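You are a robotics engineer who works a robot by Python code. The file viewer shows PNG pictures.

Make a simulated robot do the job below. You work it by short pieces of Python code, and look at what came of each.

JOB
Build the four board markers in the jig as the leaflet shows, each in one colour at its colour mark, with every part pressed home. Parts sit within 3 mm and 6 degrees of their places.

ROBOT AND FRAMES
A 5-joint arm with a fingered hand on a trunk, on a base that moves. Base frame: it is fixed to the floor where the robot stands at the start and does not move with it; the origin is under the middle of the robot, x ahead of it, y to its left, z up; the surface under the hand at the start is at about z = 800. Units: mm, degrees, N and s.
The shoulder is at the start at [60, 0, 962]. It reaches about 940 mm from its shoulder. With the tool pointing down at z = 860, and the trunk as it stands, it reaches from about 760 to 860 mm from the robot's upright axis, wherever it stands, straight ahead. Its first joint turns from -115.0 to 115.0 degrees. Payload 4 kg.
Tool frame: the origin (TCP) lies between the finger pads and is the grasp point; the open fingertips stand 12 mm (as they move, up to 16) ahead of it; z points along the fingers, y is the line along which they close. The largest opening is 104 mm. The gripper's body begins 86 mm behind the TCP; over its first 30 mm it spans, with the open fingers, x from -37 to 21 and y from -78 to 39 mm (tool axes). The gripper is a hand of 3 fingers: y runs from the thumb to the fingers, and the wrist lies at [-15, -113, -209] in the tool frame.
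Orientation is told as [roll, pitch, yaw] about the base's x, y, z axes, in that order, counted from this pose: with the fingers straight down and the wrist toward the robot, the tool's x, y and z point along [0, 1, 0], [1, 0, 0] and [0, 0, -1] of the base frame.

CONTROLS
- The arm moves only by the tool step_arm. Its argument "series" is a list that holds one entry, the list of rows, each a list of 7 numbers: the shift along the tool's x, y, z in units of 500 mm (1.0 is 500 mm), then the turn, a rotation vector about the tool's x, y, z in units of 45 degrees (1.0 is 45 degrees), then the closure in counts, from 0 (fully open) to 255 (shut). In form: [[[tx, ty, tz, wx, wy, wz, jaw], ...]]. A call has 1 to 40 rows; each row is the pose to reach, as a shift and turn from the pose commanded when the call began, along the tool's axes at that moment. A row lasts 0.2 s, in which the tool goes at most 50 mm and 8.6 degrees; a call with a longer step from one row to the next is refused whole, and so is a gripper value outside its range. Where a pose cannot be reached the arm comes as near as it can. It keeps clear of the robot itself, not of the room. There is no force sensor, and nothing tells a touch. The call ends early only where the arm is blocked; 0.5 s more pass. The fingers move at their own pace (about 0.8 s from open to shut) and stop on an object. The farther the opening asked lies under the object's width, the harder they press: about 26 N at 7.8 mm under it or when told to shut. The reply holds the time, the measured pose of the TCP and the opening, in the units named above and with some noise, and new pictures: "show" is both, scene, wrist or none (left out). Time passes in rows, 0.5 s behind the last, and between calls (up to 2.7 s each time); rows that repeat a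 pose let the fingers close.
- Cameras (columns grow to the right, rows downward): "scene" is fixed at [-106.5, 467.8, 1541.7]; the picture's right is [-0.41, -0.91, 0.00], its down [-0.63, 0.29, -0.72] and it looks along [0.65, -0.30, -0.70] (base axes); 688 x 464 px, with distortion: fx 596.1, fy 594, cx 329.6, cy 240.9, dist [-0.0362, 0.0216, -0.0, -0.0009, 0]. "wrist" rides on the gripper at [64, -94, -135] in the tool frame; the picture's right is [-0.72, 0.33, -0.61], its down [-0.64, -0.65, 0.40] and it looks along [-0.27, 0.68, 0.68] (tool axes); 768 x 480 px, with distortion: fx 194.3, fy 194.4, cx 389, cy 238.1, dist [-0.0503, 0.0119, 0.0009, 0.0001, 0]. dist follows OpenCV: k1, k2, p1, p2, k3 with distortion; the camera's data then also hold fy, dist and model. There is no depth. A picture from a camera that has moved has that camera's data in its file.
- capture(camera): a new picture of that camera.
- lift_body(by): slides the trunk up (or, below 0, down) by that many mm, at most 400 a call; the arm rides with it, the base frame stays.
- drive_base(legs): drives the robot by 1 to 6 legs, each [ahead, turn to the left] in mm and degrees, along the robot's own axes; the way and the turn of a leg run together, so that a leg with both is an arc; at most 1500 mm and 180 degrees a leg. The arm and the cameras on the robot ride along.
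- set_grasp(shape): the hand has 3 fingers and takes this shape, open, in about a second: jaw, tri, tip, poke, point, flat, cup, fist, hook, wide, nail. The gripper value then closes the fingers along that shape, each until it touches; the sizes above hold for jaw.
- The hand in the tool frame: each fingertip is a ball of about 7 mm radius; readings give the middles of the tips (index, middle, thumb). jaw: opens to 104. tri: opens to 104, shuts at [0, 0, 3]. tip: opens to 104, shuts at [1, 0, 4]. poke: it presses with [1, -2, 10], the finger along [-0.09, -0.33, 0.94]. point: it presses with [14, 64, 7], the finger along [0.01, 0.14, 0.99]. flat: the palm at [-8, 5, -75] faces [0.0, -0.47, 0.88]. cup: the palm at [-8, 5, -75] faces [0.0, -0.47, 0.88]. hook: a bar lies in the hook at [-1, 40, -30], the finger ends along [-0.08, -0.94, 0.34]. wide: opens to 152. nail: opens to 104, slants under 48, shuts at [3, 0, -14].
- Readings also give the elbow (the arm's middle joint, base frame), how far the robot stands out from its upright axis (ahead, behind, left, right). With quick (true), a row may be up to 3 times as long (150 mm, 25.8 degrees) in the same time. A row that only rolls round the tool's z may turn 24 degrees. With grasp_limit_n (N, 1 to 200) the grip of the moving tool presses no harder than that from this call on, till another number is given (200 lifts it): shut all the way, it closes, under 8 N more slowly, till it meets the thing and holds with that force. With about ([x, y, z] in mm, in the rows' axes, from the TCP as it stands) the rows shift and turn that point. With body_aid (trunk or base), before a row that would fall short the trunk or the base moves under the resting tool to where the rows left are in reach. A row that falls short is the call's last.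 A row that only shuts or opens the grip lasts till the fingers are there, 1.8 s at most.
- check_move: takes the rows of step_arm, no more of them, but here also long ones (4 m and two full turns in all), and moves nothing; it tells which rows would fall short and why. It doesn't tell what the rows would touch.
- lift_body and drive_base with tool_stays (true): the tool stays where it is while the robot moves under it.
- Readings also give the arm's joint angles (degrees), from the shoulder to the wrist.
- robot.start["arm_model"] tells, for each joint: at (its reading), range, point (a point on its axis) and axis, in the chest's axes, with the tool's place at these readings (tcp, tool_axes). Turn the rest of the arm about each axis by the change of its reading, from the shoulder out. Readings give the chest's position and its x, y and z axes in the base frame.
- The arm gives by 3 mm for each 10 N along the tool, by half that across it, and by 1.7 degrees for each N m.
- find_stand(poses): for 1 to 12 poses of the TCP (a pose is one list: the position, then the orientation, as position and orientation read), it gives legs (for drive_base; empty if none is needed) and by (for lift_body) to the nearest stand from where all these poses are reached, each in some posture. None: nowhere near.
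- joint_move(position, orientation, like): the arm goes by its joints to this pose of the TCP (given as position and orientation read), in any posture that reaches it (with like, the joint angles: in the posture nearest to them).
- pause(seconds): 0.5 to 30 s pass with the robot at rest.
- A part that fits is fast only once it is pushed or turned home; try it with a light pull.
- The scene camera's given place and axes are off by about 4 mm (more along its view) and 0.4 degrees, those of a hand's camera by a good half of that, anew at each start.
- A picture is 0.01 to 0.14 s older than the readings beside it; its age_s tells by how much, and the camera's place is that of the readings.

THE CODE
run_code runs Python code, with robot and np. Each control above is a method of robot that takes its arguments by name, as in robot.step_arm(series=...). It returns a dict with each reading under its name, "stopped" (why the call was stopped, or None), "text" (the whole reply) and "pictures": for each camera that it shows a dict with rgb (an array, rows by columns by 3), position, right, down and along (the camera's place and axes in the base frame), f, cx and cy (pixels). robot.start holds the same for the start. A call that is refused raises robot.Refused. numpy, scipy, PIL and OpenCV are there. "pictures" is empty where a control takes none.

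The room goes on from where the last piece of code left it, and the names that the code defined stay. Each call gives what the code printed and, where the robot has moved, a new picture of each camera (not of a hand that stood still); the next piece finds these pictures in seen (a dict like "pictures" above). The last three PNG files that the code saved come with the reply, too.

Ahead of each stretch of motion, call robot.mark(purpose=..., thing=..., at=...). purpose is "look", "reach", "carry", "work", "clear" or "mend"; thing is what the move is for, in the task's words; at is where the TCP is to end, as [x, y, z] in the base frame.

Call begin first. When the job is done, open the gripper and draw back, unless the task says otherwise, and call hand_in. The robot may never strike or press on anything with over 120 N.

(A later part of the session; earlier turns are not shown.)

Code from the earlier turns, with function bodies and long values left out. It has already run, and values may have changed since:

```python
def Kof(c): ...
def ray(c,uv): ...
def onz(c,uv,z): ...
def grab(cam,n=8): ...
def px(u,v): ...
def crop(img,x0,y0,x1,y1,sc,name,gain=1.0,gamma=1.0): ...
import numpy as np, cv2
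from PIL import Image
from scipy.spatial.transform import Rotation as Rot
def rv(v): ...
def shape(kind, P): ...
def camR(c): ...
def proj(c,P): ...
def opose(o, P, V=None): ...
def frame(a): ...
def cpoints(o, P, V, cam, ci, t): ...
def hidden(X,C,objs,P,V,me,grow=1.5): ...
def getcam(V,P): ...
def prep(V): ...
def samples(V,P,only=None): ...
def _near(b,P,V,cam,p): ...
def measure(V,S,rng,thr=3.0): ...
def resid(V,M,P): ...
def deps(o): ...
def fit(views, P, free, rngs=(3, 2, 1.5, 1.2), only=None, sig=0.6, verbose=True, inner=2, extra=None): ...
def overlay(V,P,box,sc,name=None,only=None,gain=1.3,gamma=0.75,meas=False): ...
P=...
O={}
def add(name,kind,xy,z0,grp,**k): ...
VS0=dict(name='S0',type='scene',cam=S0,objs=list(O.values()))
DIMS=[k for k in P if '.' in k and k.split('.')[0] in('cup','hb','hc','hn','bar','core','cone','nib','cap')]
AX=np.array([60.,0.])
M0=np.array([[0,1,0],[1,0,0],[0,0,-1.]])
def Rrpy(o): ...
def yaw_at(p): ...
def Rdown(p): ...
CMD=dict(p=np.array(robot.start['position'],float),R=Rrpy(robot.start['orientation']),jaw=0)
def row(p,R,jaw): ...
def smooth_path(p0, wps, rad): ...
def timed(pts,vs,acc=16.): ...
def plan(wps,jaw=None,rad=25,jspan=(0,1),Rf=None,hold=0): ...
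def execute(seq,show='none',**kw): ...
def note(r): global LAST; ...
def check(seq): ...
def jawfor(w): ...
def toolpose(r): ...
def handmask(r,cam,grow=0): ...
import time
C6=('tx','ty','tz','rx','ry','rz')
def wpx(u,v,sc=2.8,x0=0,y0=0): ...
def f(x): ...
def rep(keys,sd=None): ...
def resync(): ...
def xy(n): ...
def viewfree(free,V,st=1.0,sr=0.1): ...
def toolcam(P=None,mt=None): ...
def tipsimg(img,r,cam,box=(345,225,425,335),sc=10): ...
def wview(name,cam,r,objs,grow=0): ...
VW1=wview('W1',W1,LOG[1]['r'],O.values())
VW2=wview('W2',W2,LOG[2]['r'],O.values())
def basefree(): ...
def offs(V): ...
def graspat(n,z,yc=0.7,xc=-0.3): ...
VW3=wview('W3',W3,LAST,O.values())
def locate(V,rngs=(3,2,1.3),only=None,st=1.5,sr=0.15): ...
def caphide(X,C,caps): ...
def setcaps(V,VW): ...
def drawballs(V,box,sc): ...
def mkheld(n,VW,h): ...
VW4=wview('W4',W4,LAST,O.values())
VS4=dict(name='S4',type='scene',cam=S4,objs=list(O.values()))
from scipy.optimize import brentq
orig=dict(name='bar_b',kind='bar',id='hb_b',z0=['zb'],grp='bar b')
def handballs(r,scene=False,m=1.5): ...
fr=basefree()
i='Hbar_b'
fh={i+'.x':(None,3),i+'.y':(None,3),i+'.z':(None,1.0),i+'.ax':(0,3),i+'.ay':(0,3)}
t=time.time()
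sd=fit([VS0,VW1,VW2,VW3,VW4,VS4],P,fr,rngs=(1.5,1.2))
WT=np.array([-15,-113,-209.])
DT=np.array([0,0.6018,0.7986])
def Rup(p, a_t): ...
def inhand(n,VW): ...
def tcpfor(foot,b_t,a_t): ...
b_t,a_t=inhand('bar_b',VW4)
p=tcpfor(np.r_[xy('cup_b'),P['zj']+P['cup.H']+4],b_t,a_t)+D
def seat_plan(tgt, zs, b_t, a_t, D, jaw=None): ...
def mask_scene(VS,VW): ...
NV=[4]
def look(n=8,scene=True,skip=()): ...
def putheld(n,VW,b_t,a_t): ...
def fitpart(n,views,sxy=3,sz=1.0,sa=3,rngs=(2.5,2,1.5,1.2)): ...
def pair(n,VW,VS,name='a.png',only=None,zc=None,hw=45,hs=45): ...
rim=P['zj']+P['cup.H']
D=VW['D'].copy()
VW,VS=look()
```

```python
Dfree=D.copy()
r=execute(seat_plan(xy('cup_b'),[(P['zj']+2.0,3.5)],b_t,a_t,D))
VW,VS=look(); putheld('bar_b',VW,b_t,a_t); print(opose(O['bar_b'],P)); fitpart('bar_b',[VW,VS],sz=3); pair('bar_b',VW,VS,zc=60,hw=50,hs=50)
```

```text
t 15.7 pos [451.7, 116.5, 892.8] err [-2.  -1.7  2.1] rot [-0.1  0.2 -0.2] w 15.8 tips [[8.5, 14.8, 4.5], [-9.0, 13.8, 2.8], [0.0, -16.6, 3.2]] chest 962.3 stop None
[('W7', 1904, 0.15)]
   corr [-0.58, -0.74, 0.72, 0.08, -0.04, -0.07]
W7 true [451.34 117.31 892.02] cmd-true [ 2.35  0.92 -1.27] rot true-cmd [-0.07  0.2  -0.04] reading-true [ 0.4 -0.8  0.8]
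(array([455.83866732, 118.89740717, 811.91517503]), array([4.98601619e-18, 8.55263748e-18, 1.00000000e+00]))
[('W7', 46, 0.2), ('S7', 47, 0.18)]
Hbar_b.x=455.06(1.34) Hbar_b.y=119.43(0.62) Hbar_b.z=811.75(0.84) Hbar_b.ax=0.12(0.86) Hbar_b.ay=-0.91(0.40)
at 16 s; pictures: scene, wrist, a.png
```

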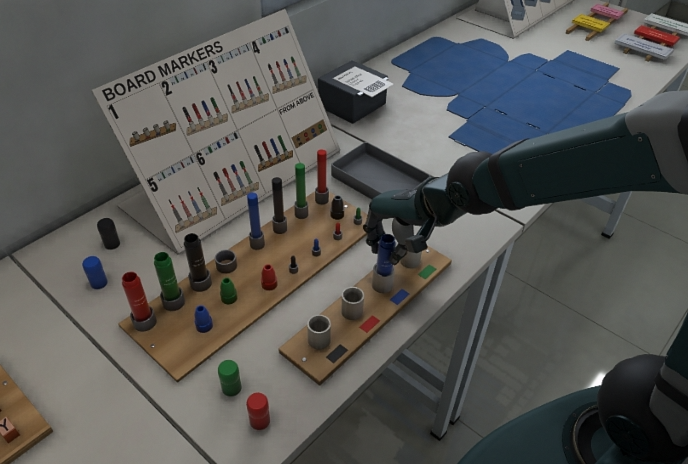

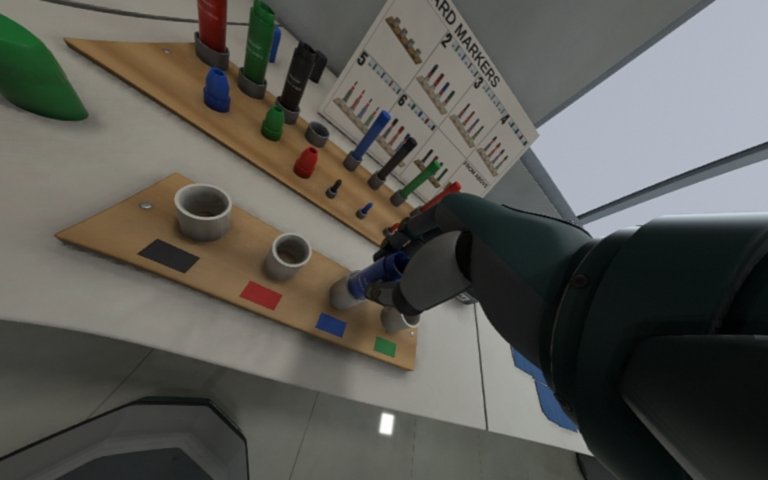

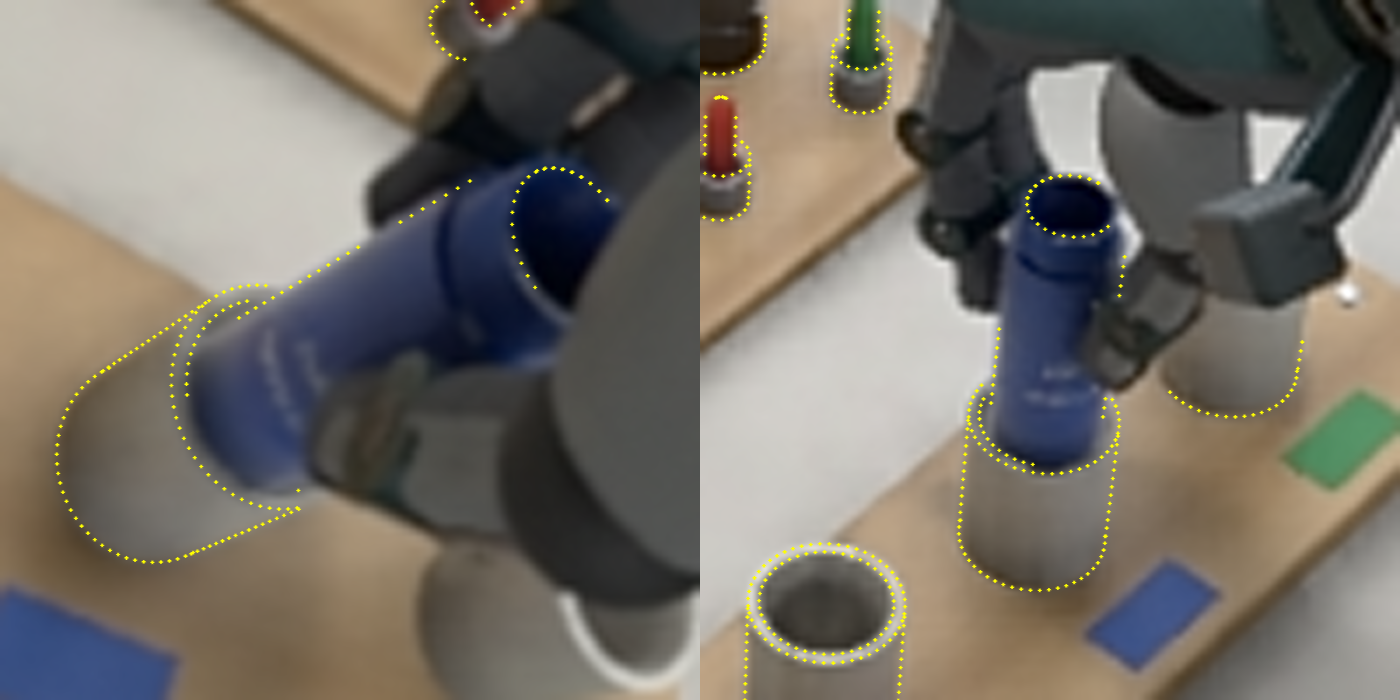

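```python
def circ_overlay(V,items,box,sc,gain=1.6):
    x0,y0,x1,y1=box; cam=getcam(V,P)
    a=np.clip(np.asarray(V['cam']['rgb'],float)[y0:y1,x0:x1]*gain/255,0,1)**0.7*255
    a=np.ascontiguousarray(np.clip(cv2.resize(a.astype(np.float32),None,fx=sc,fy=sc,interpolation=cv2.INTER_CUBIC),0,255).astype(np.uint8))
    th=np.linspace(0,2*np.pi,48,endpoint=False)
    for c,r_,col in items:
        for q in proj(cam,np.array(c)+r_*np.c_[np.cos(th),np.sin(th),0*th]):
            cv2.circle(a,(int((q[0]-x0+.5)*sc),int((q[1]-y0+.5)*sc)),1,col,-1)
    return a
it=[(np.r_[xy('cup_'+c),P['zj']+dz],13.4,col) for c in 'krbg' for dz,col in((0,(255,255,0)),(-4,(255,0,0)))]
a=circ_overlay(VW1,it,(95,220,345,320),5.6); b=circ_overlay(VW4,it,(180,200,305,292),11.2)
Image.fromarray(np.vstack([a,b[:,:a.shape[1]]])).save('a.png')
```

```text
at 16 s; pictures: a.png
```

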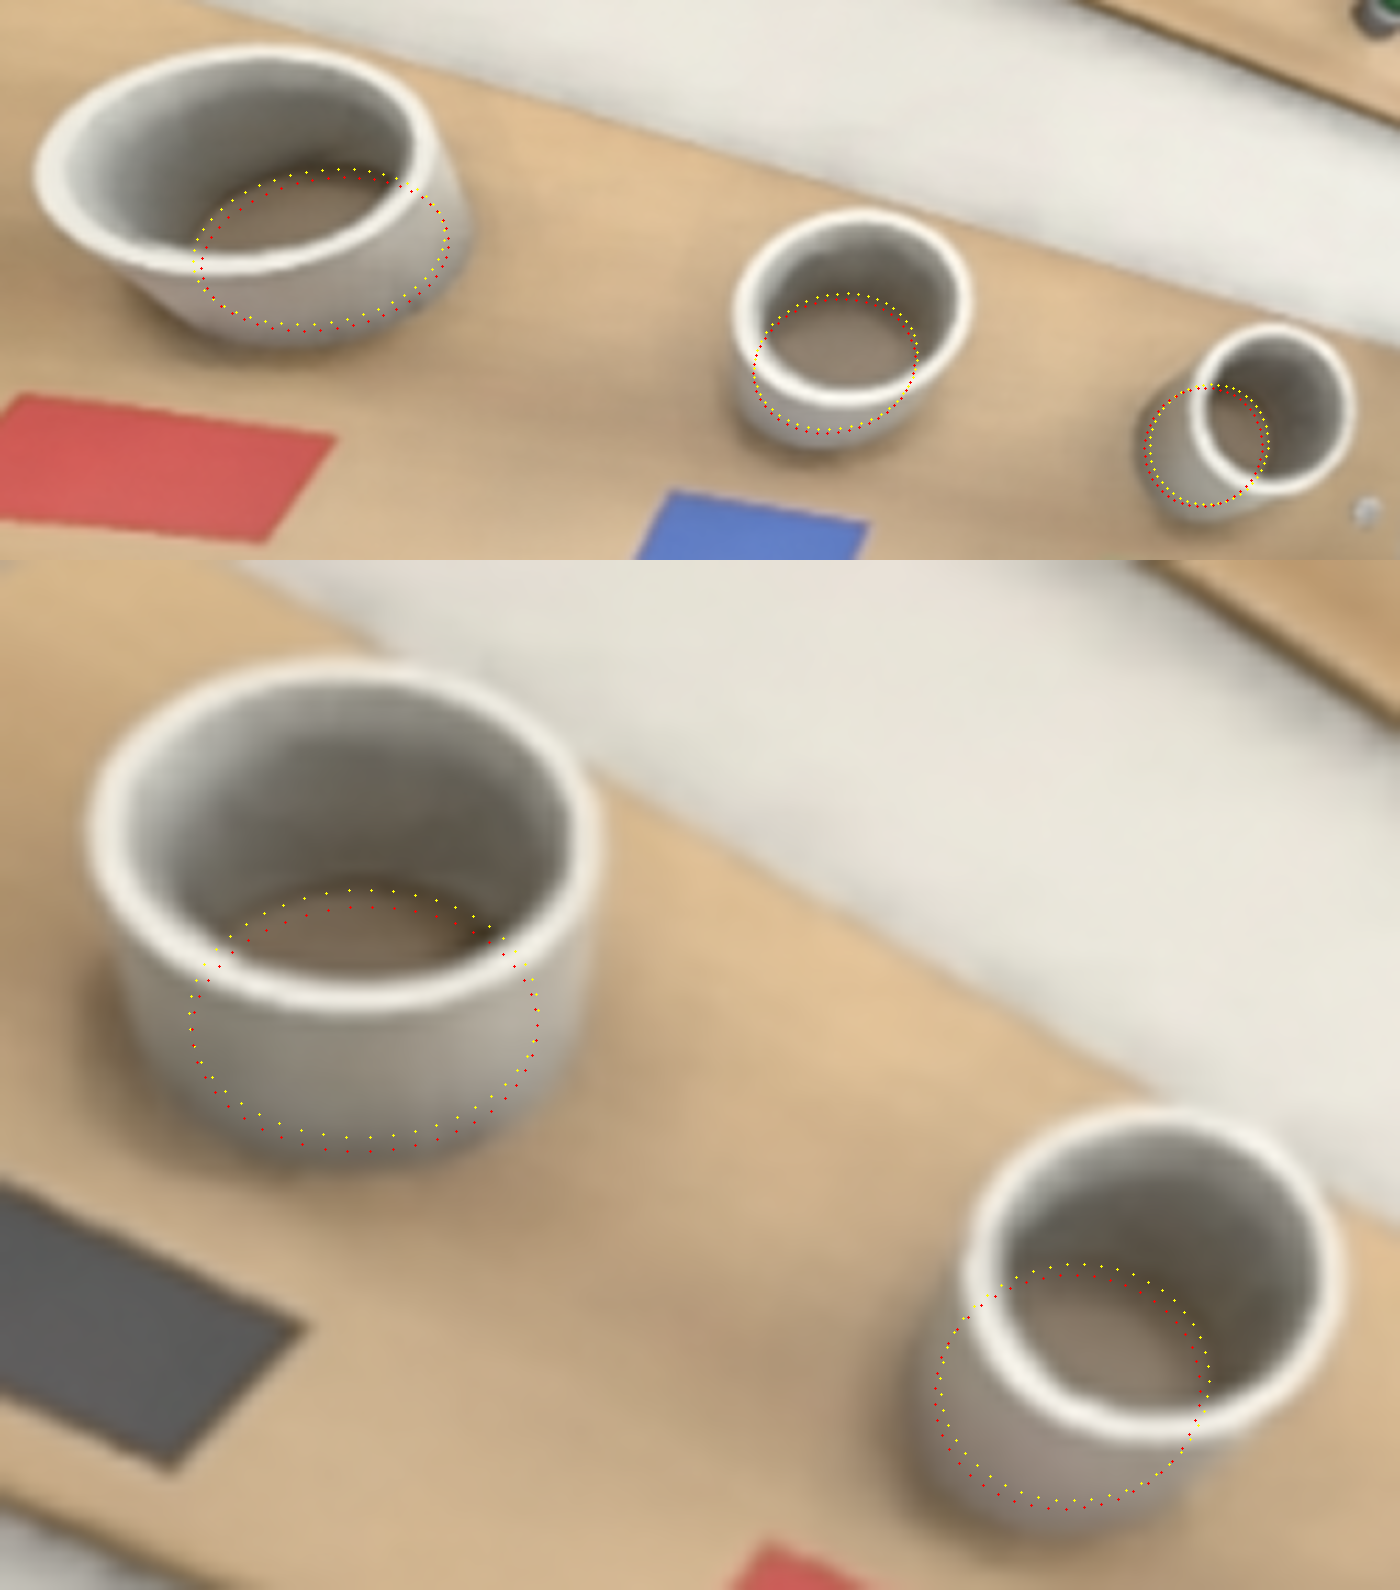

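```python
D=VW['D'].copy(); D[:2]+=[0.2,0.3]
r=execute(seat_plan(xy('cup_b'),[(P['zj']-10,4)],b_t,a_t,D))
VW,VS=look(); putheld('bar_b',VW,b_t,a_t); print(opose(O['bar_b'],P)); fitpart('bar_b',[VW,VS],sz=3); pair('bar_b',VW,VS,zc=60,hw=50,hs=50)
```

```text
t 16.8 pos [452.8, 117.0, 887.8] err [-1.  -1.6  9.2] rot [ 0.2 -0.1 -0.1] w 16.2 tips [[8.5, 14.8, 4.5], [-9.0, 13.8, 2.8], [0.0, -16.6, 3.2]] chest 961.1 stop None
[('W8', 1869, 0.16)]
   corr [-0.77, -1.0, -1.26, 0.05, -0.05, -0.03]
W8 true [452.53 117.91 887.27] cmd-true [ 1.32  0.66 -8.63] rot true-cmd [ 0.09 -0.24 -0.08] reading-true [ 0.3 -0.9  0.5]
(array([457.02892599, 119.4972336 , 807.168382  ]), array([2.15607921e-18, 1.18403232e-17, 1.00000000e+00]))
[('W8', 45, 0.22), ('S8', 45, 0.12)]
Hbar_b.x=455.29(1.45) Hbar_b.y=119.97(0.64) Hbar_b.z=808.70(0.73) Hbar_b.ax=0.83(0.86) Hbar_b.ay=-0.98(0.38)
at 17 s; pictures: scene, wrist, a.png
```

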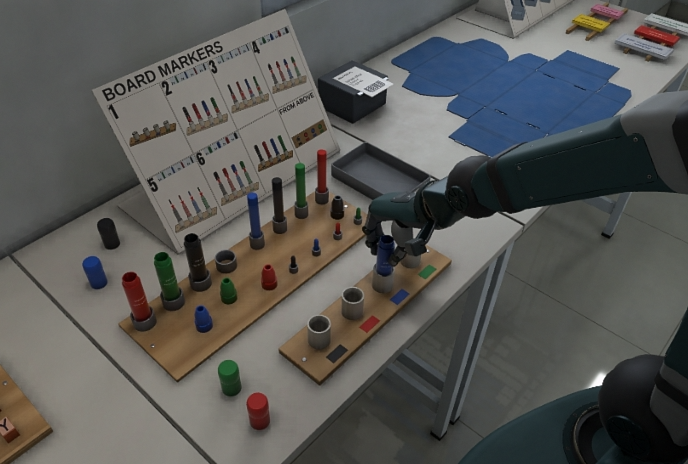

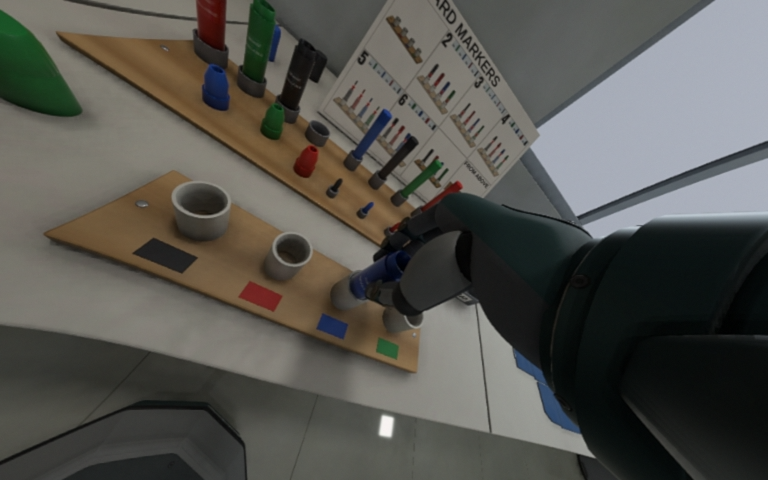

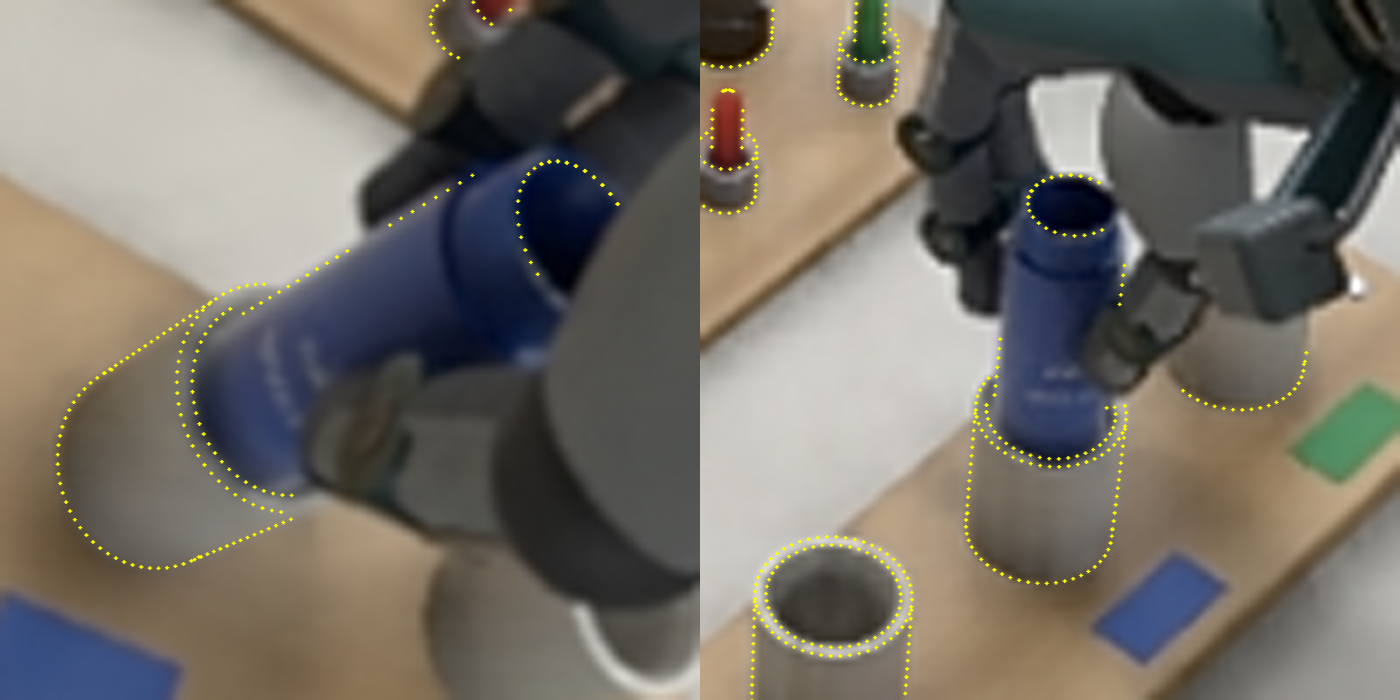

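```python
NAME=dict(k='black',r='red',b='blue',g='green'); KIND=dict(bar='barrel',core='ink core',cone='nose cone',nib='nib',cap='cap')
def nm(n): k,c=n.split('_'); return NAME[c]+' '+KIND[k]
def L3(p): return [float(round(v)) for v in p]
def setseated(n,z,xy_=None):
    o=O[n]; o.pop('held',None); c=n.split('_')[1]; o.update(id='J'+n,z0=['J'+n+'.z'],grp='jig'+c); O['cup_'+c]['grp']='jig'+c
    i=o['id']; P[i+'.x'],P[i+'.y']=xy('cup_'+c) if xy_ is None else xy_; P[i+'.z']=z; P[i+'.ax']=P[i+'.ay']=0.
def release(n,unload,w,rise=4):
    p=CMD['p']+[0,0,unload]; robot.mark(purpose='clear',thing=nm(n),at=L3(p+[0,0,rise]))
    R=CMD['R']; j=jawfor(w)
    return execute([(p,R,CMD['jaw']),(p,R,j),(p+[0,0,rise],R,j)])
def reach(n,g,Dg,zup,zover,w=None,close=255,vz=16,jspan=(0.3,0.8),**kw):
    robot.mark(purpose='reach',thing=nm(n),at=L3(g))
    p0=CMD['p'].copy(); q=g+Dg
    seq=plan([(np.r_[p0[:2],zup],30,18),(np.r_[q[:2],zover],45,18),(q,vz)],jaw=None if w is None else jawfor(w),jspan=jspan)
    if close is not None: seq+=[(seq[-1][0],seq[-1][1],close)]
    return execute(seq,**kw)
def carry(n,foot,b_t,Dj,zfree,zup,zover=None):
    robot.mark(purpose='carry',thing=nm(n),at=L3(np.r_[foot[:2],foot[2]+b_t[2]]))
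    p0=CMD['p'].copy(); q=tcpfor(foot,b_t,np.array([0,0,-1.]))+Dj
    seq=plan([(p0+[0,0,zfree],16,2),(np.r_[p0[:2],zup],30,max(min(zup-p0[2]-zfree,35),1)),(np.r_[q[:2],zover or zup],45,14),(q,14)])
    return execute(seq)
def takeheld(n,VW,b_t):
    o=O[n]; o.update(id='H'+n,z0=['H'+n+'.z'],held=True,grp='held'); putheld(n,VW,b_t,np.array([0,0,-1.]))
ZJ=809.4
release('bar_b',7.5,48); setseated('bar_b',ZJ)
g=graspat('bar_k',P['zb']+80,yc=4.5,xc=0.4)
reach('bar_k',g,np.array([3.0,0,-0.2]),948,945)
VW,VS=look(skip=['bar_k']); print('goal',g.round(2))
b_t=np.array([0.4,4.5,VW['_pt'][2]-P['zb']]); pair('bar_k',VW,VS,zc=60,hw=50,hs=50)
```

```text
t 18.6 pos [452.7, 116.5, 891.6] err [-1.1 -2.1  1.5] rot [ 0.   0.4 -0.1] w 48.0 tips [[9.3, 31.5, 3.4], [-8.6, 30.7, 3.5], [0.4, -31.9, 2.9]] chest 961.8 stop None
t 23.0 pos [580.0, 384.2, 886.5] err [-2.  -2.   0.9] rot [-0.2 -0.   0. ] w 21.2 tips [[7.9, 17.1, 4.7], [-8.0, 14.7, 3.9], [0.5, -20.4, 3.0]] chest 961.8 stop None
[('W9', 1672, 0.19)]
   corr [-0.27, -0.39, 0.03, 0.09, -0.08, 0.09]
W9 true [580.16 385.44 884.98] cmd-true [1.8  0.75 0.62] rot true-cmd [-0.2   0.02  0.2 ] reading-true [-0.2 -1.2  1.5]
goal [578.96 386.19 885.79]
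at 23 s; pictures: scene, wrist, a.png
```

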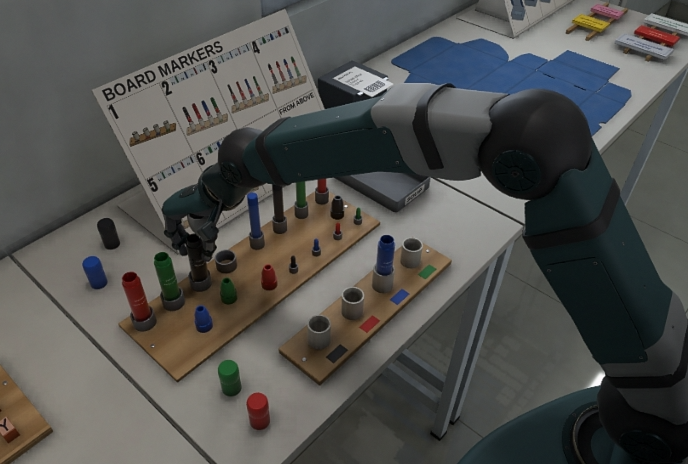

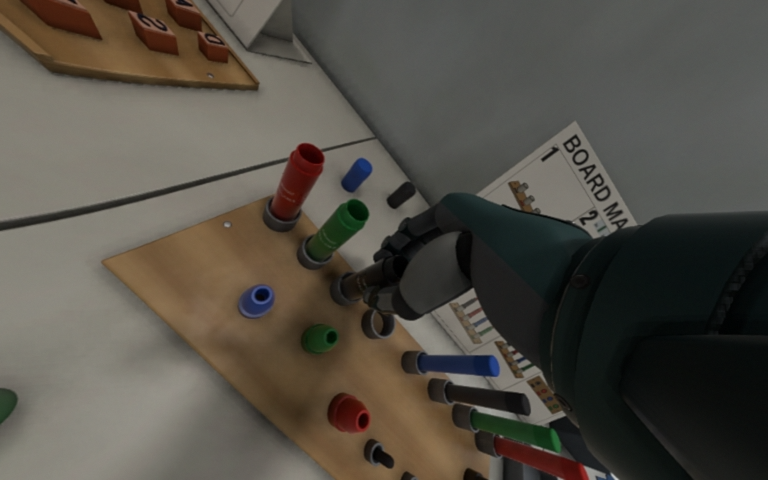

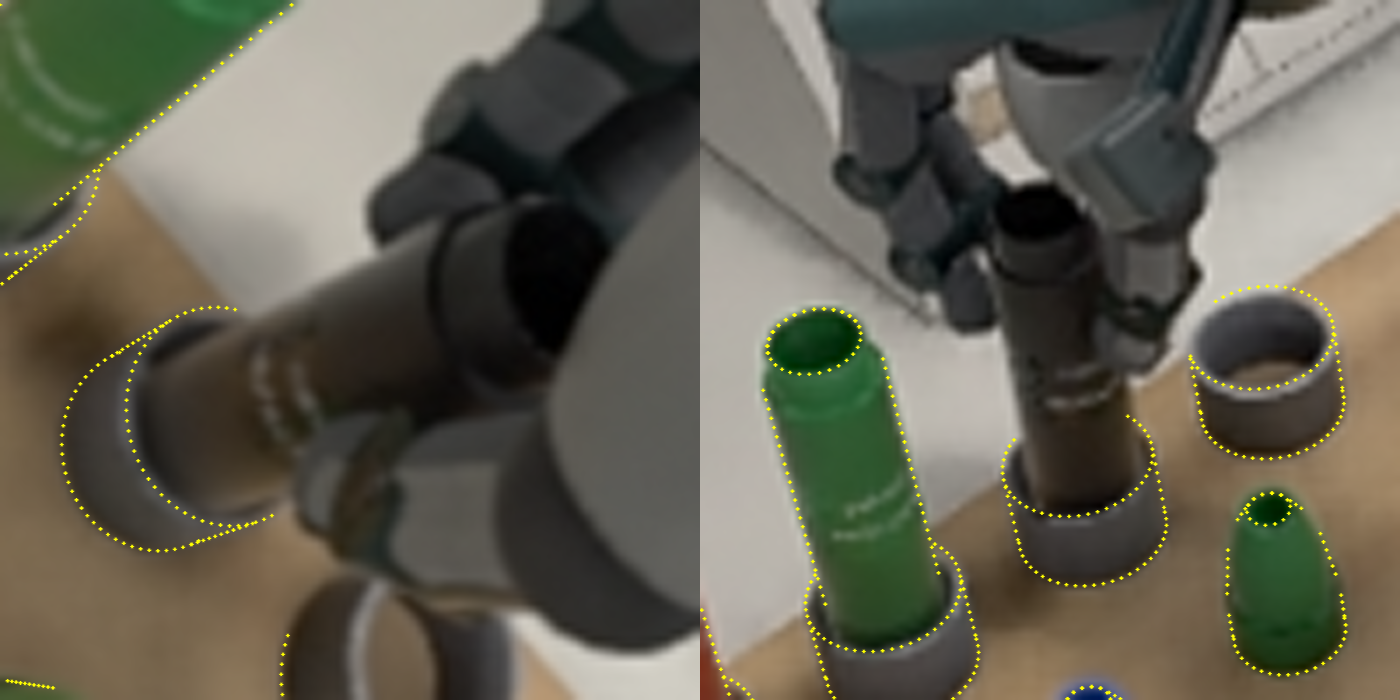

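```python
def hover_fit(n,b_t,tgt,zc=None,hw=50,hs=50,sz=1.0,sa=3,sxy=3,rngs=(3,2,1.5,1.2)):
    takeheld(n,PREV[0],b_t); O[n]['gone']=True
    VW,VS=look(); O[n].pop('gone'); takeheld(n,VW,b_t)
    for V in(VW,VS): V['objs'].append(dict(O[n]))
    fitpart(n,[VW,VS],sz=sz,sa=sa,sxy=sxy,rngs=rngs); b,a=inhand(n,VW); print('in hand',b.round(2),np.degrees(a[:2]).round(2),'foot-target',(opose(O[n],P)[0][:2]-tgt).round(2))
    pair(n,VW,VS,zc=zc,hw=hw,hs=hs); return VW,VS,b,a
PREV=[VW]
b_t=np.array([0.4,2.5,b_t[2]])
carry('bar_k',np.r_[xy('cup_k'),rim+8],b_t,np.array([2.8,0.9,-1.0]),30,955,953)
VW,VS,b_t,a_t=hover_fit('bar_k',b_t,xy('cup_k'),zc=40)
```

```text
t 25.4 pos [394.4, 255.4, 936.6] err [-2.9 -1.   0.5] rot [-0.2 -0.  -0. ] w 16.7 tips [[9.2, 14.5, 3.1], [-8.8, 13.2, 4.4], [0.0, -17.9, 2.0]] chest 961.8 stop None
[('W10', 1344, 0.2)]
   corr [-0.08, -1.25, 0.71, 0.03, -0.07, 0.06]
W10 true [394.83 254.28 935.93] cmd-true [2.49 2.13 0.19] rot true-cmd [-0.17 -0.    0.13] reading-true [-0.4  1.1  0.7]
[('W10', 101, 0.15), ('S10', 106, 0.12)]
Hbar_k.x=395.40(0.30) Hbar_k.y=256.14(0.13) Hbar_k.z=857.67(0.43) Hbar_k.ax=0.50(0.25) Hbar_k.ay=-0.42(0.14)
in hand [ 1.19  1.54 78.26] [-0.63  0.16] foot-target [-0.93 -1.14]
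at 25 s; pictures: scene, wrist, a.png
```

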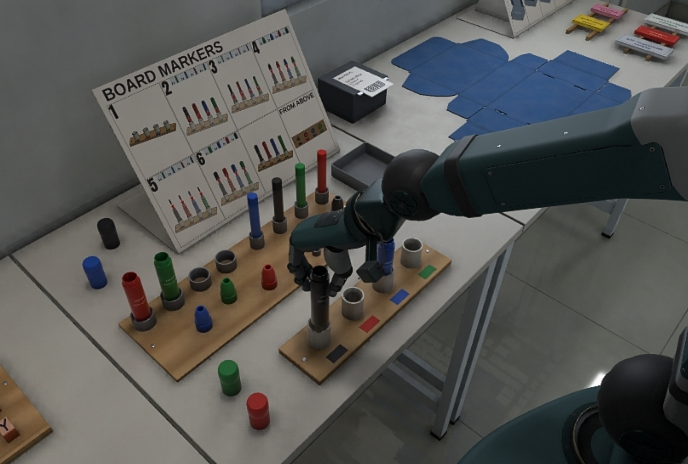

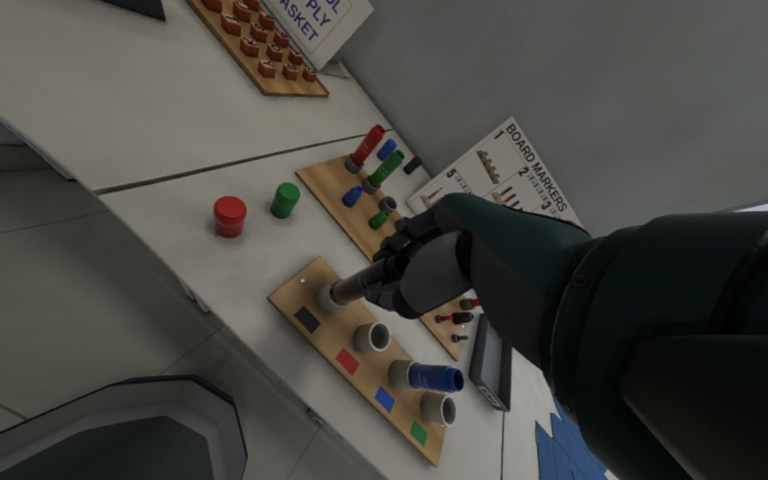

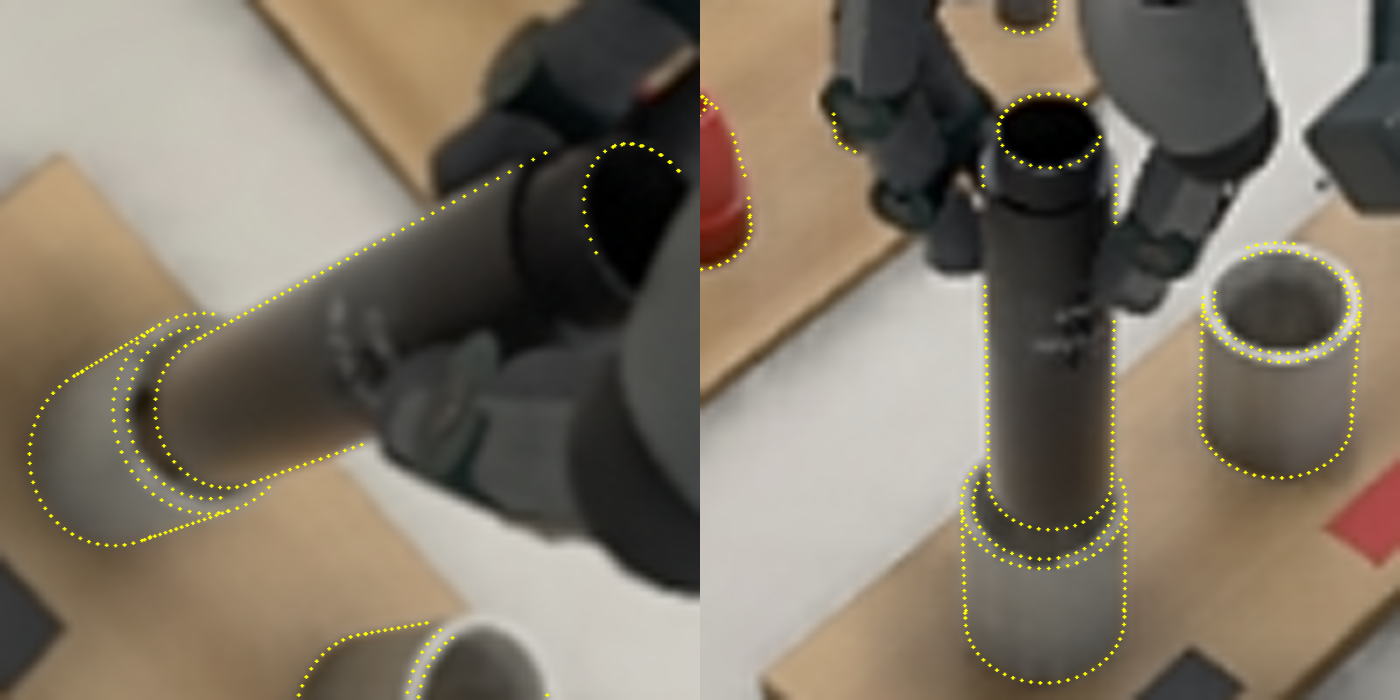

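```python
def seat_bar(n,VW,b_t,a_t):
    c=n.split('_')[1]; tgt=xy('cup_'+c); robot.mark(purpose='work',thing=nm(n),at=L3(np.r_[tgt,ZJ+b_t[2]]))
    execute(seat_plan(tgt,[(rim+4,4),(rim-8,6),(ZJ+4,10),(ZJ-6,5)],b_t,a_t,VW['D']))
    O[n]['gone']=True; V,S=look(); O[n].pop('gone'); putheld(n,V,b_t,a_t)
    for v in(V,S): v['objs'].append(dict(O[n]))
    print('deflection',(VW['D']-V['D']).round(2),'foot by hand',opose(O[n],P)[0].round(1)); fitpart(n,[V,S],sz=3); pair(n,V,S,zc=60,hw=50,hs=50); return V,S
V,S=seat_bar('bar_k',VW,b_t,a_t)
```

```text
t 27.7 pos [395.9, 256.9, 887.2] err [-1.7 -1.2  5.3] rot [ 0.1 -0.1 -0. ] w 17.6 tips [[8.3, 14.0, 4.3], [-9.2, 12.8, 3.1], [-0.9, -17.6, 1.8]] chest 962.0 stop None
[('W11', 1373, 0.21)]
   corr [0.06, -1.0, -0.13, 0.05, -0.03, 0.05]
W11 true [395.4  256.78 886.84] cmd-true [ 2.19  1.32 -4.98] rot true-cmd [ 0.14 -0.09  0.04] reading-true [0.5 0.1 0.4]
deflection [0.3  0.81 5.18] foot by hand [396.6 258.1 808.6]
[('W11', 48, 0.35), ('S11', 56, 0.16)]
Hbar_k.x=395.41(1.21) Hbar_k.y=257.66(0.49) Hbar_k.z=810.66(0.70) Hbar_k.ax=0.20(0.85) Hbar_k.ay=0.23(0.36)
at 28 s; pictures: scene, wrist, a.png
```

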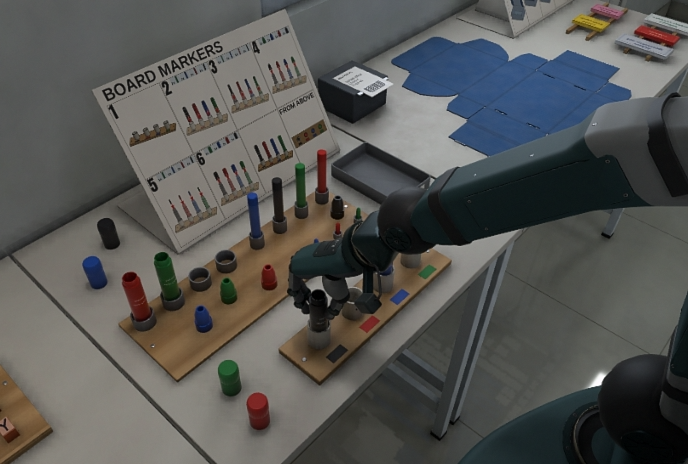

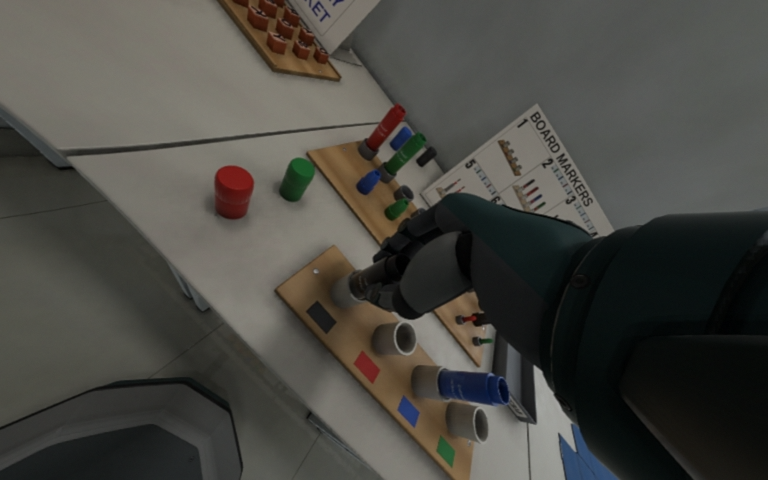

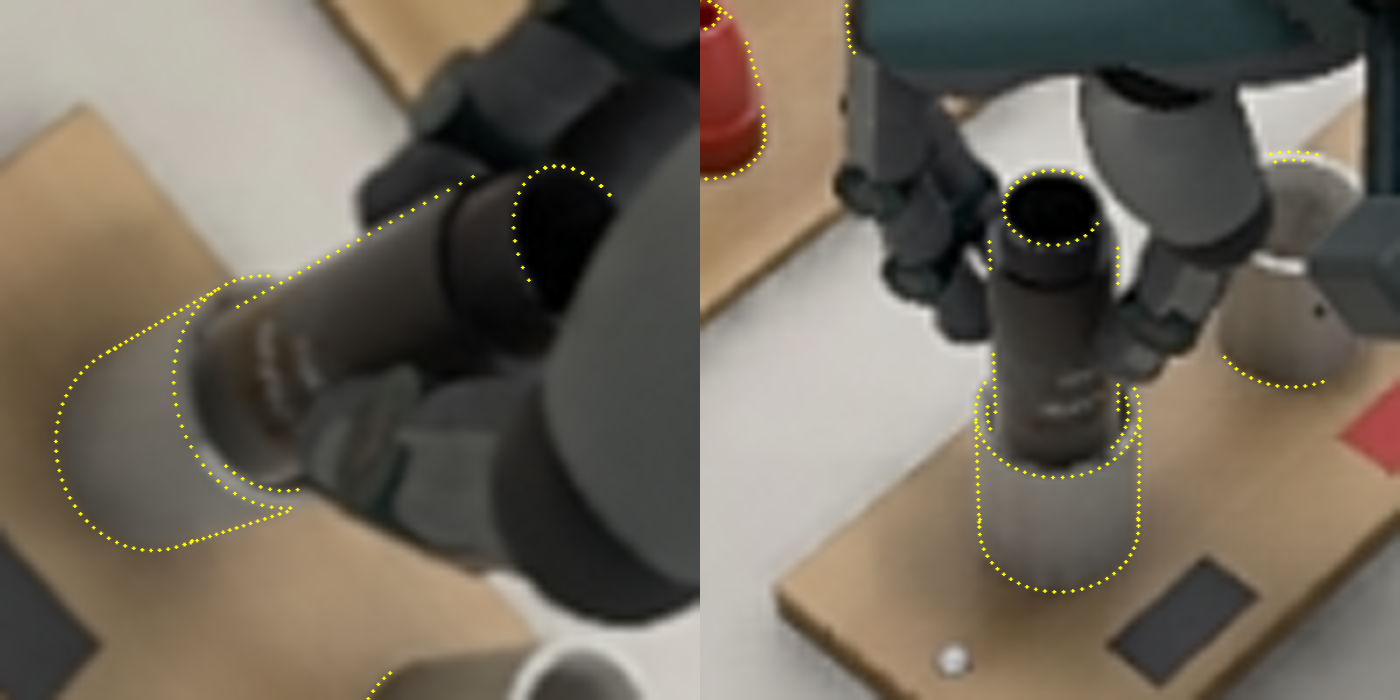

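```python
def carry(n,foot,b_t,Dj,zfree,zup,zover=None,via=None):
    robot.mark(purpose='carry',thing=nm(n),at=L3(np.r_[foot[:2],foot[2]+b_t[2]]))
    p0=CMD['p'].copy(); q=tcpfor(foot,b_t,np.array([0,0,-1.]))+Dj
    wps=[(p0+[0,0,zfree],16,2),(np.r_[p0[:2],zup],30,max(min(zup-p0[2]-zfree,35),1))]
    if via is not None: wps.append((np.array(via,float),45,60))
    wps+=[(np.r_[q[:2],zover or zup],45,14),(q,14)]
    return execute(plan(wps))
release('bar_k',5,48); setseated('bar_k',ZJ)
g=graspat('bar_r',P['zb']+80,yc=3.2,xc=0.6)
reach('bar_r',g,np.array([2.0,0.8,0.5]),948,945)
VW,VS=look(skip=['bar_r'],scene=False); print('goal',g.round(2)); PREV=[VW]
b_t=np.array([0.6,2.5,VW['_pt'][2]-P['zb']-0.5])
assert 14<LAST['width']<26
carry('bar_r',np.r_[xy('cup_r'),rim+8],b_t,np.array([2.6,1.5,0]),30,955,953,via=(480,270,955))
VW,VS,b_t,a_t=hover_fit('bar_r',b_t,xy('cup_r'),zc=40)
```

```text
t 29.5 pos [395.1, 255.9, 892.1] err [-2.5 -2.2  1.2] rot [-0.1  0.  -0.1] w 48.1 tips [[8.5, 31.5, 4.4], [-9.6, 31.2, 4.1], [-1.3, -32.9, 2.4]] chest 961.8 stop None
t 34.2 pos [536.3, 488.1, 886.4] err [-2.7 -0.5  0.1] rot [-0.3  0.1  0.2] w 16.7 tips [[8.9, 11.7, 4.5], [-8.9, 11.1, 4.1], [-1.4, -19.7, 2.2]] chest 961.8 stop None
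[('W12', 747, 0.18)]
   corr [0.18, 0.17, -0.27, -0.02, -0.11, 0.06]
W12 true [537.41 488.02 885.92] cmd-true [1.61 0.53 0.37] rot true-cmd [-0.35  0.02  0.21] reading-true [-1.1  0.1  0.5]
goal [537.03 487.76 885.79]
t 37.3 pos [422.7, 185.4, 938.6] err [-3.9 -2.6  1. ] rot [-0.3 -0.   0.1] w 13.2 tips [[9.0, 12.7, 4.3], [-8.9, 11.1, 4.1], [1.4, -20.4, 2.6]] chest 961.8 stop None
[('W13', 1422, 0.21)]
   corr [-0.21, -1.48, 0.81, 0.14, 0.05, -0.06]
W13 true [423.15 184.59 937.64] cmd-true [ 3.47  3.4  -0.07] rot true-cmd [-0.24 -0.13  0.23] reading-true [-0.5  0.8  1. ]
[('W13', 106, 0.21), ('S13', 103, 0.14)]
Hbar_r.x=423.00(0.27) Hbar_r.y=186.10(0.13) Hbar_r.z=857.09(0.44) Hbar_r.ax=0.22(0.21) Hbar_r.ay=-0.95(0.11)
in hand [ 1.42  0.5  80.56] [-0.96 -0.21] foot-target [-3.03 -2.  ]
at 37 s; pictures: scene, wrist, a.png
```

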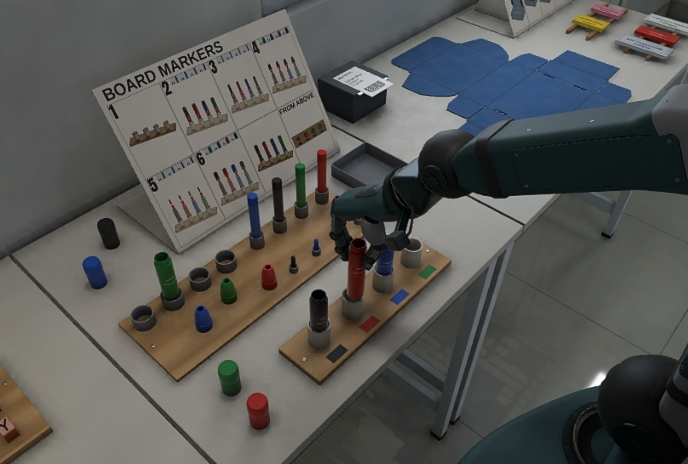

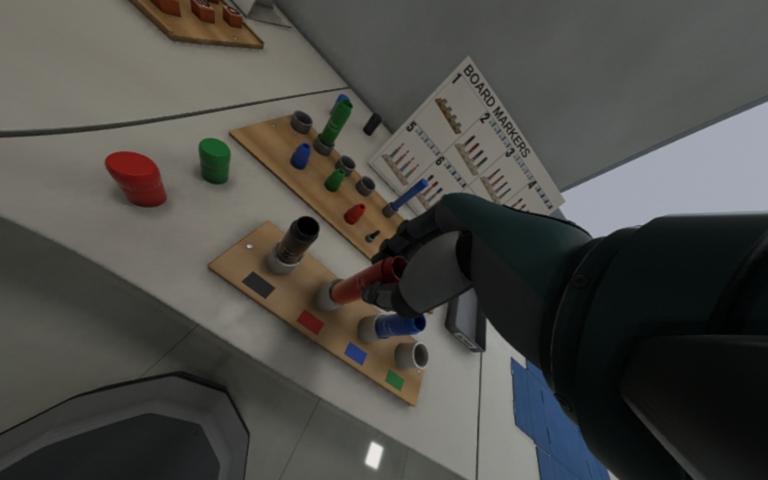

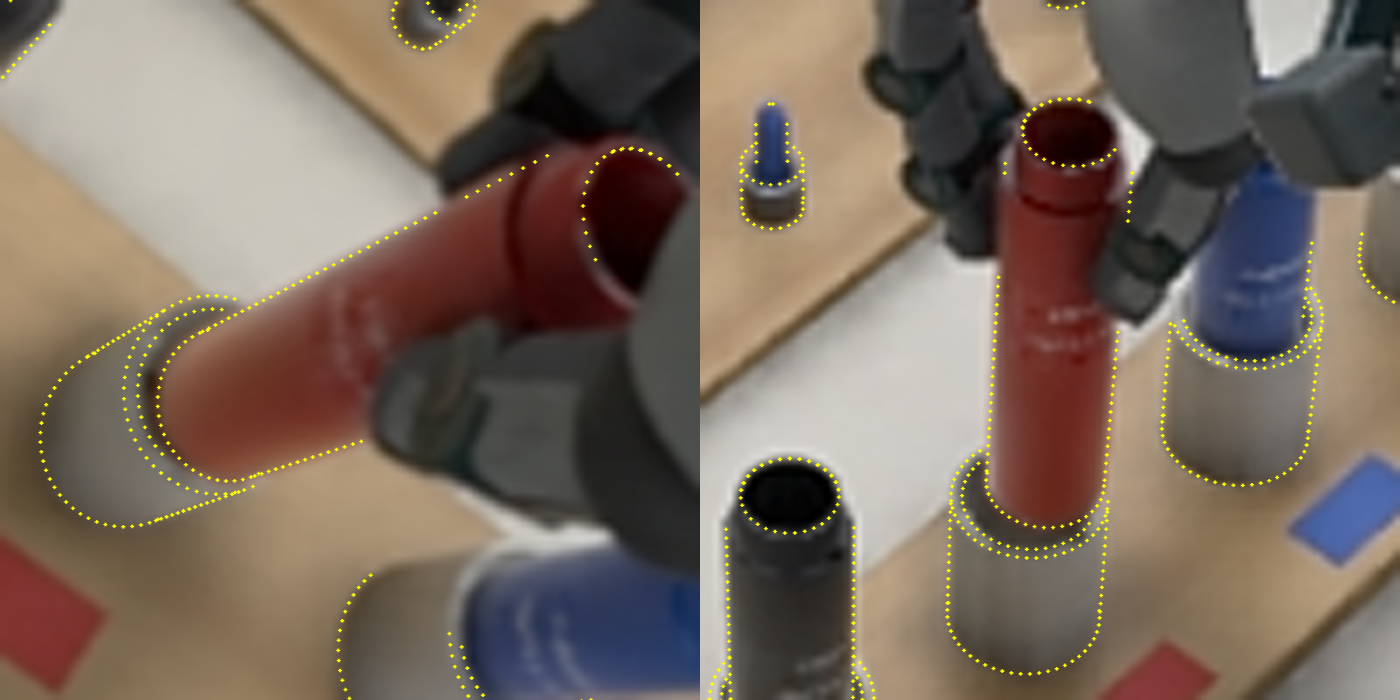

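```python
def radial(p): d=np.asarray(p[:2])-AX; return np.r_[d/np.linalg.norm(d),0]
VW['D']=VW['D']-0.7*radial(CMD['p'])
V,S=seat_bar('bar_r',VW,b_t,a_t)
```

```text
t 39.5 pos [427.2, 189.7, 890.0] err [-1.5 -1.3  6.1] rot [ 0.1 -0.2 -0. ] w 14.2 tips [[8.4, 10.7, 3.5], [-8.9, 11.1, 4.1], [-1.5, -20.1, 3.2]] chest 962.0 stop None
[('W14', 1597, 0.21)]
   corr [0.01, -1.37, -0.3, -0.03, -0.04, 0.09]
W14 true [426.83 189.15 888.89] cmd-true [ 1.89  1.86 -4.99] rot true-cmd [ 0.04 -0.14  0.03] reading-true [0.4 0.6 1.1]
deflection [0.95 1.22 4.92] foot by hand [427.  189.3 808.3]
[('W14', 37, 0.17), ('S14', 41, 0.13)]
Hbar_r.x=426.42(1.39) Hbar_r.y=189.46(0.51) Hbar_r.z=808.77(0.71) Hbar_r.ax=0.86(0.89) Hbar_r.ay=-0.79(0.31)
at 39 s; pictures: scene, wrist, a.png
```

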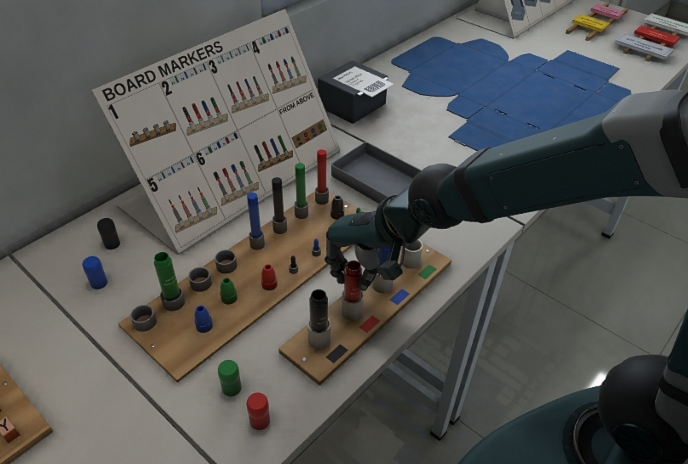

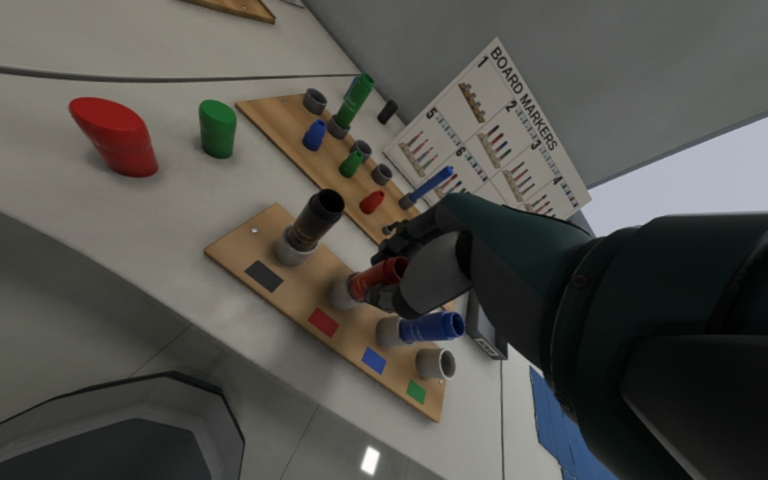

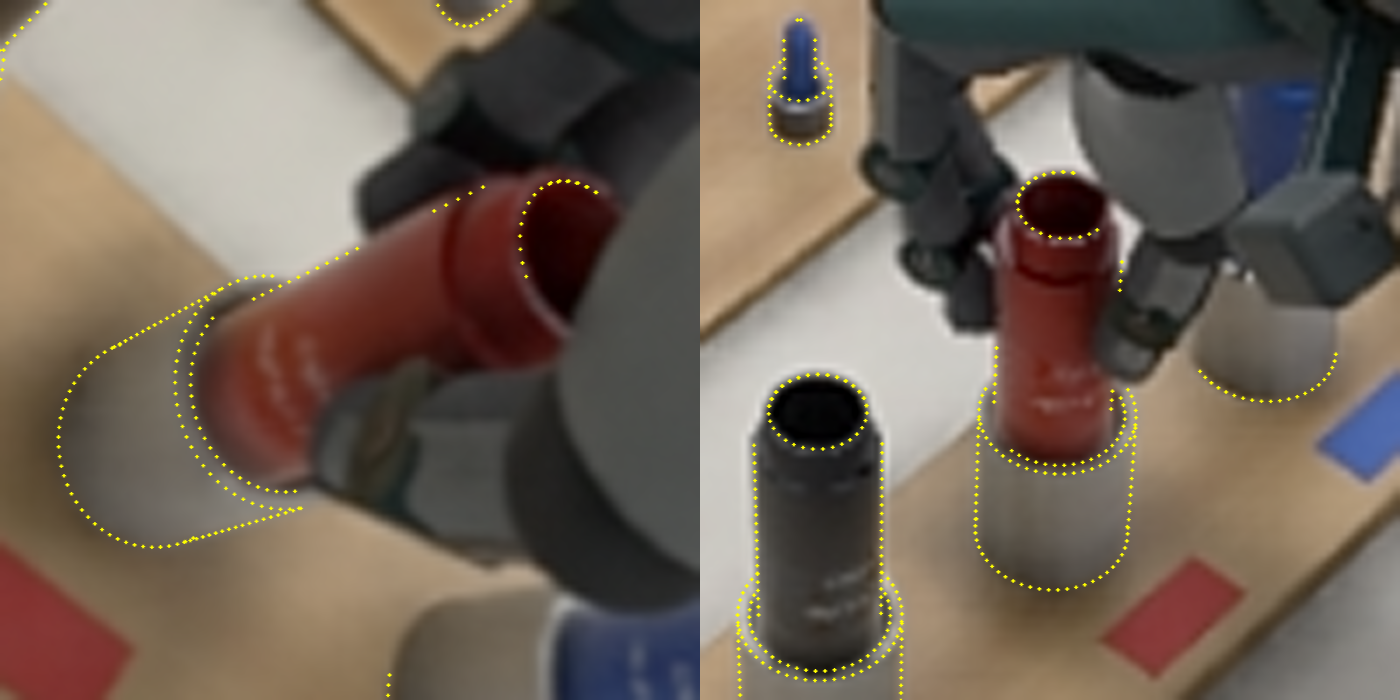

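```python
def carry(n,foot,b_t,Dj,zfree,zup,zover=None,via=None,vd=8):
    robot.mark(purpose='carry',thing=nm(n),at=L3(np.r_[foot[:2],foot[2]+b_t[2]]))
    p0=CMD['p'].copy(); q=tcpfor(foot,b_t,np.array([0,0,-1.]))+Dj
    wps=[(p0+[0,0,zfree],16,2),(np.r_[p0[:2],zup],30,max(min(zup-p0[2]-zfree,35),1))]
    if via is not None: wps.append((np.array(via,float),45,60))
    wps+=[(np.r_[q[:2],zover or zup],45,10),(q,vd)]
    return execute(plan(wps))
release('bar_r',5,48); setseated('bar_r',ZJ)
g=graspat('bar_g',P['zb']+80,yc=2.0,xc=0.4)
reach('bar_g',g,np.array([1.8,0.9,0.4]),948,945)
VW,VS=look(skip=['bar_g'],scene=False); print('goal',g.round(2)); PREV=[VW]
b_t=np.array([1,1.5,VW['_pt'][2]-P['zb']])
assert 12<LAST['width']<26
carry('bar_g',np.r_[xy('cup_g'),rim+8],b_t,np.array([2.6,1.9,-0.5]),30,958,960,via=(530,130,958))
VW,VS,b_t,a_t=hover_fit('bar_g',b_t,xy('cup_g'),zc=40)
```

```text
t 41.2 pos [427.0, 189.8, 894.3] err [-1.7 -1.2  1.4] rot [-0. -0. -0.] w 47.6 tips [[7.4, 30.9, 3.7], [-8.9, 31.1, 4.2], [0.5, -31.5, 2.6]] chest 961.8 stop None
t 45.7 pos [557.5, 438.7, 886.0] err [-3.6 -0.4 -0.2] rot [-0.2  0.2  0.5] w 19.1 tips [[8.9, 16.0, 4.9], [-8.6, 16.4, 3.1], [-0.1, -18.1, 2.8]] chest 961.8 stop None
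[('W15', 1065, 0.25)]
   corr [0.57, -0.75, 0.91, -0.06, 0.06, 0.05]
W15 true [557.74 439.46 886.01] cmd-true [ 3.39 -0.36  0.19] rot true-cmd [-0.36  0.21  0.45] reading-true [-0.2 -0.8 -0. ]
goal [559.33 438.2  885.79]
t 49.1 pos [484.3, 49.8, 938.7] err [-2.4 -0.7  1. ] rot [-0.2  0.2  0.3] w 16.3 tips [[8.9, 16.0, 4.9], [-8.6, 16.4, 3.1], [-0.3, -17.1, 2.9]] chest 961.8 stop None
[('W16', 2166, 0.19)]
   corr [-0.72, 0.13, 1.31, 0.06, -0.16, 0.02]
W16 true [484.51  49.81 937.82] cmd-true [ 2.23  0.73 -0.17] rot true-cmd [-0.24  0.09  0.3 ] reading-true [-0.2 -0.   0.9]
[('W16', 94, 0.17), ('S16', 82, 0.2)]
Hbar_g.x=486.27(0.31) Hbar_g.y=48.40(0.22) Hbar_g.z=858.83(0.61) Hbar_g.ax=1.40(0.27) Hbar_g.ay=-0.01(0.16)
in hand [-1.56  1.63 78.99] [-0.13  1.39] foot-target [ 0.71 -1.37]
at 49 s; pictures: scene, wrist, a.png
```

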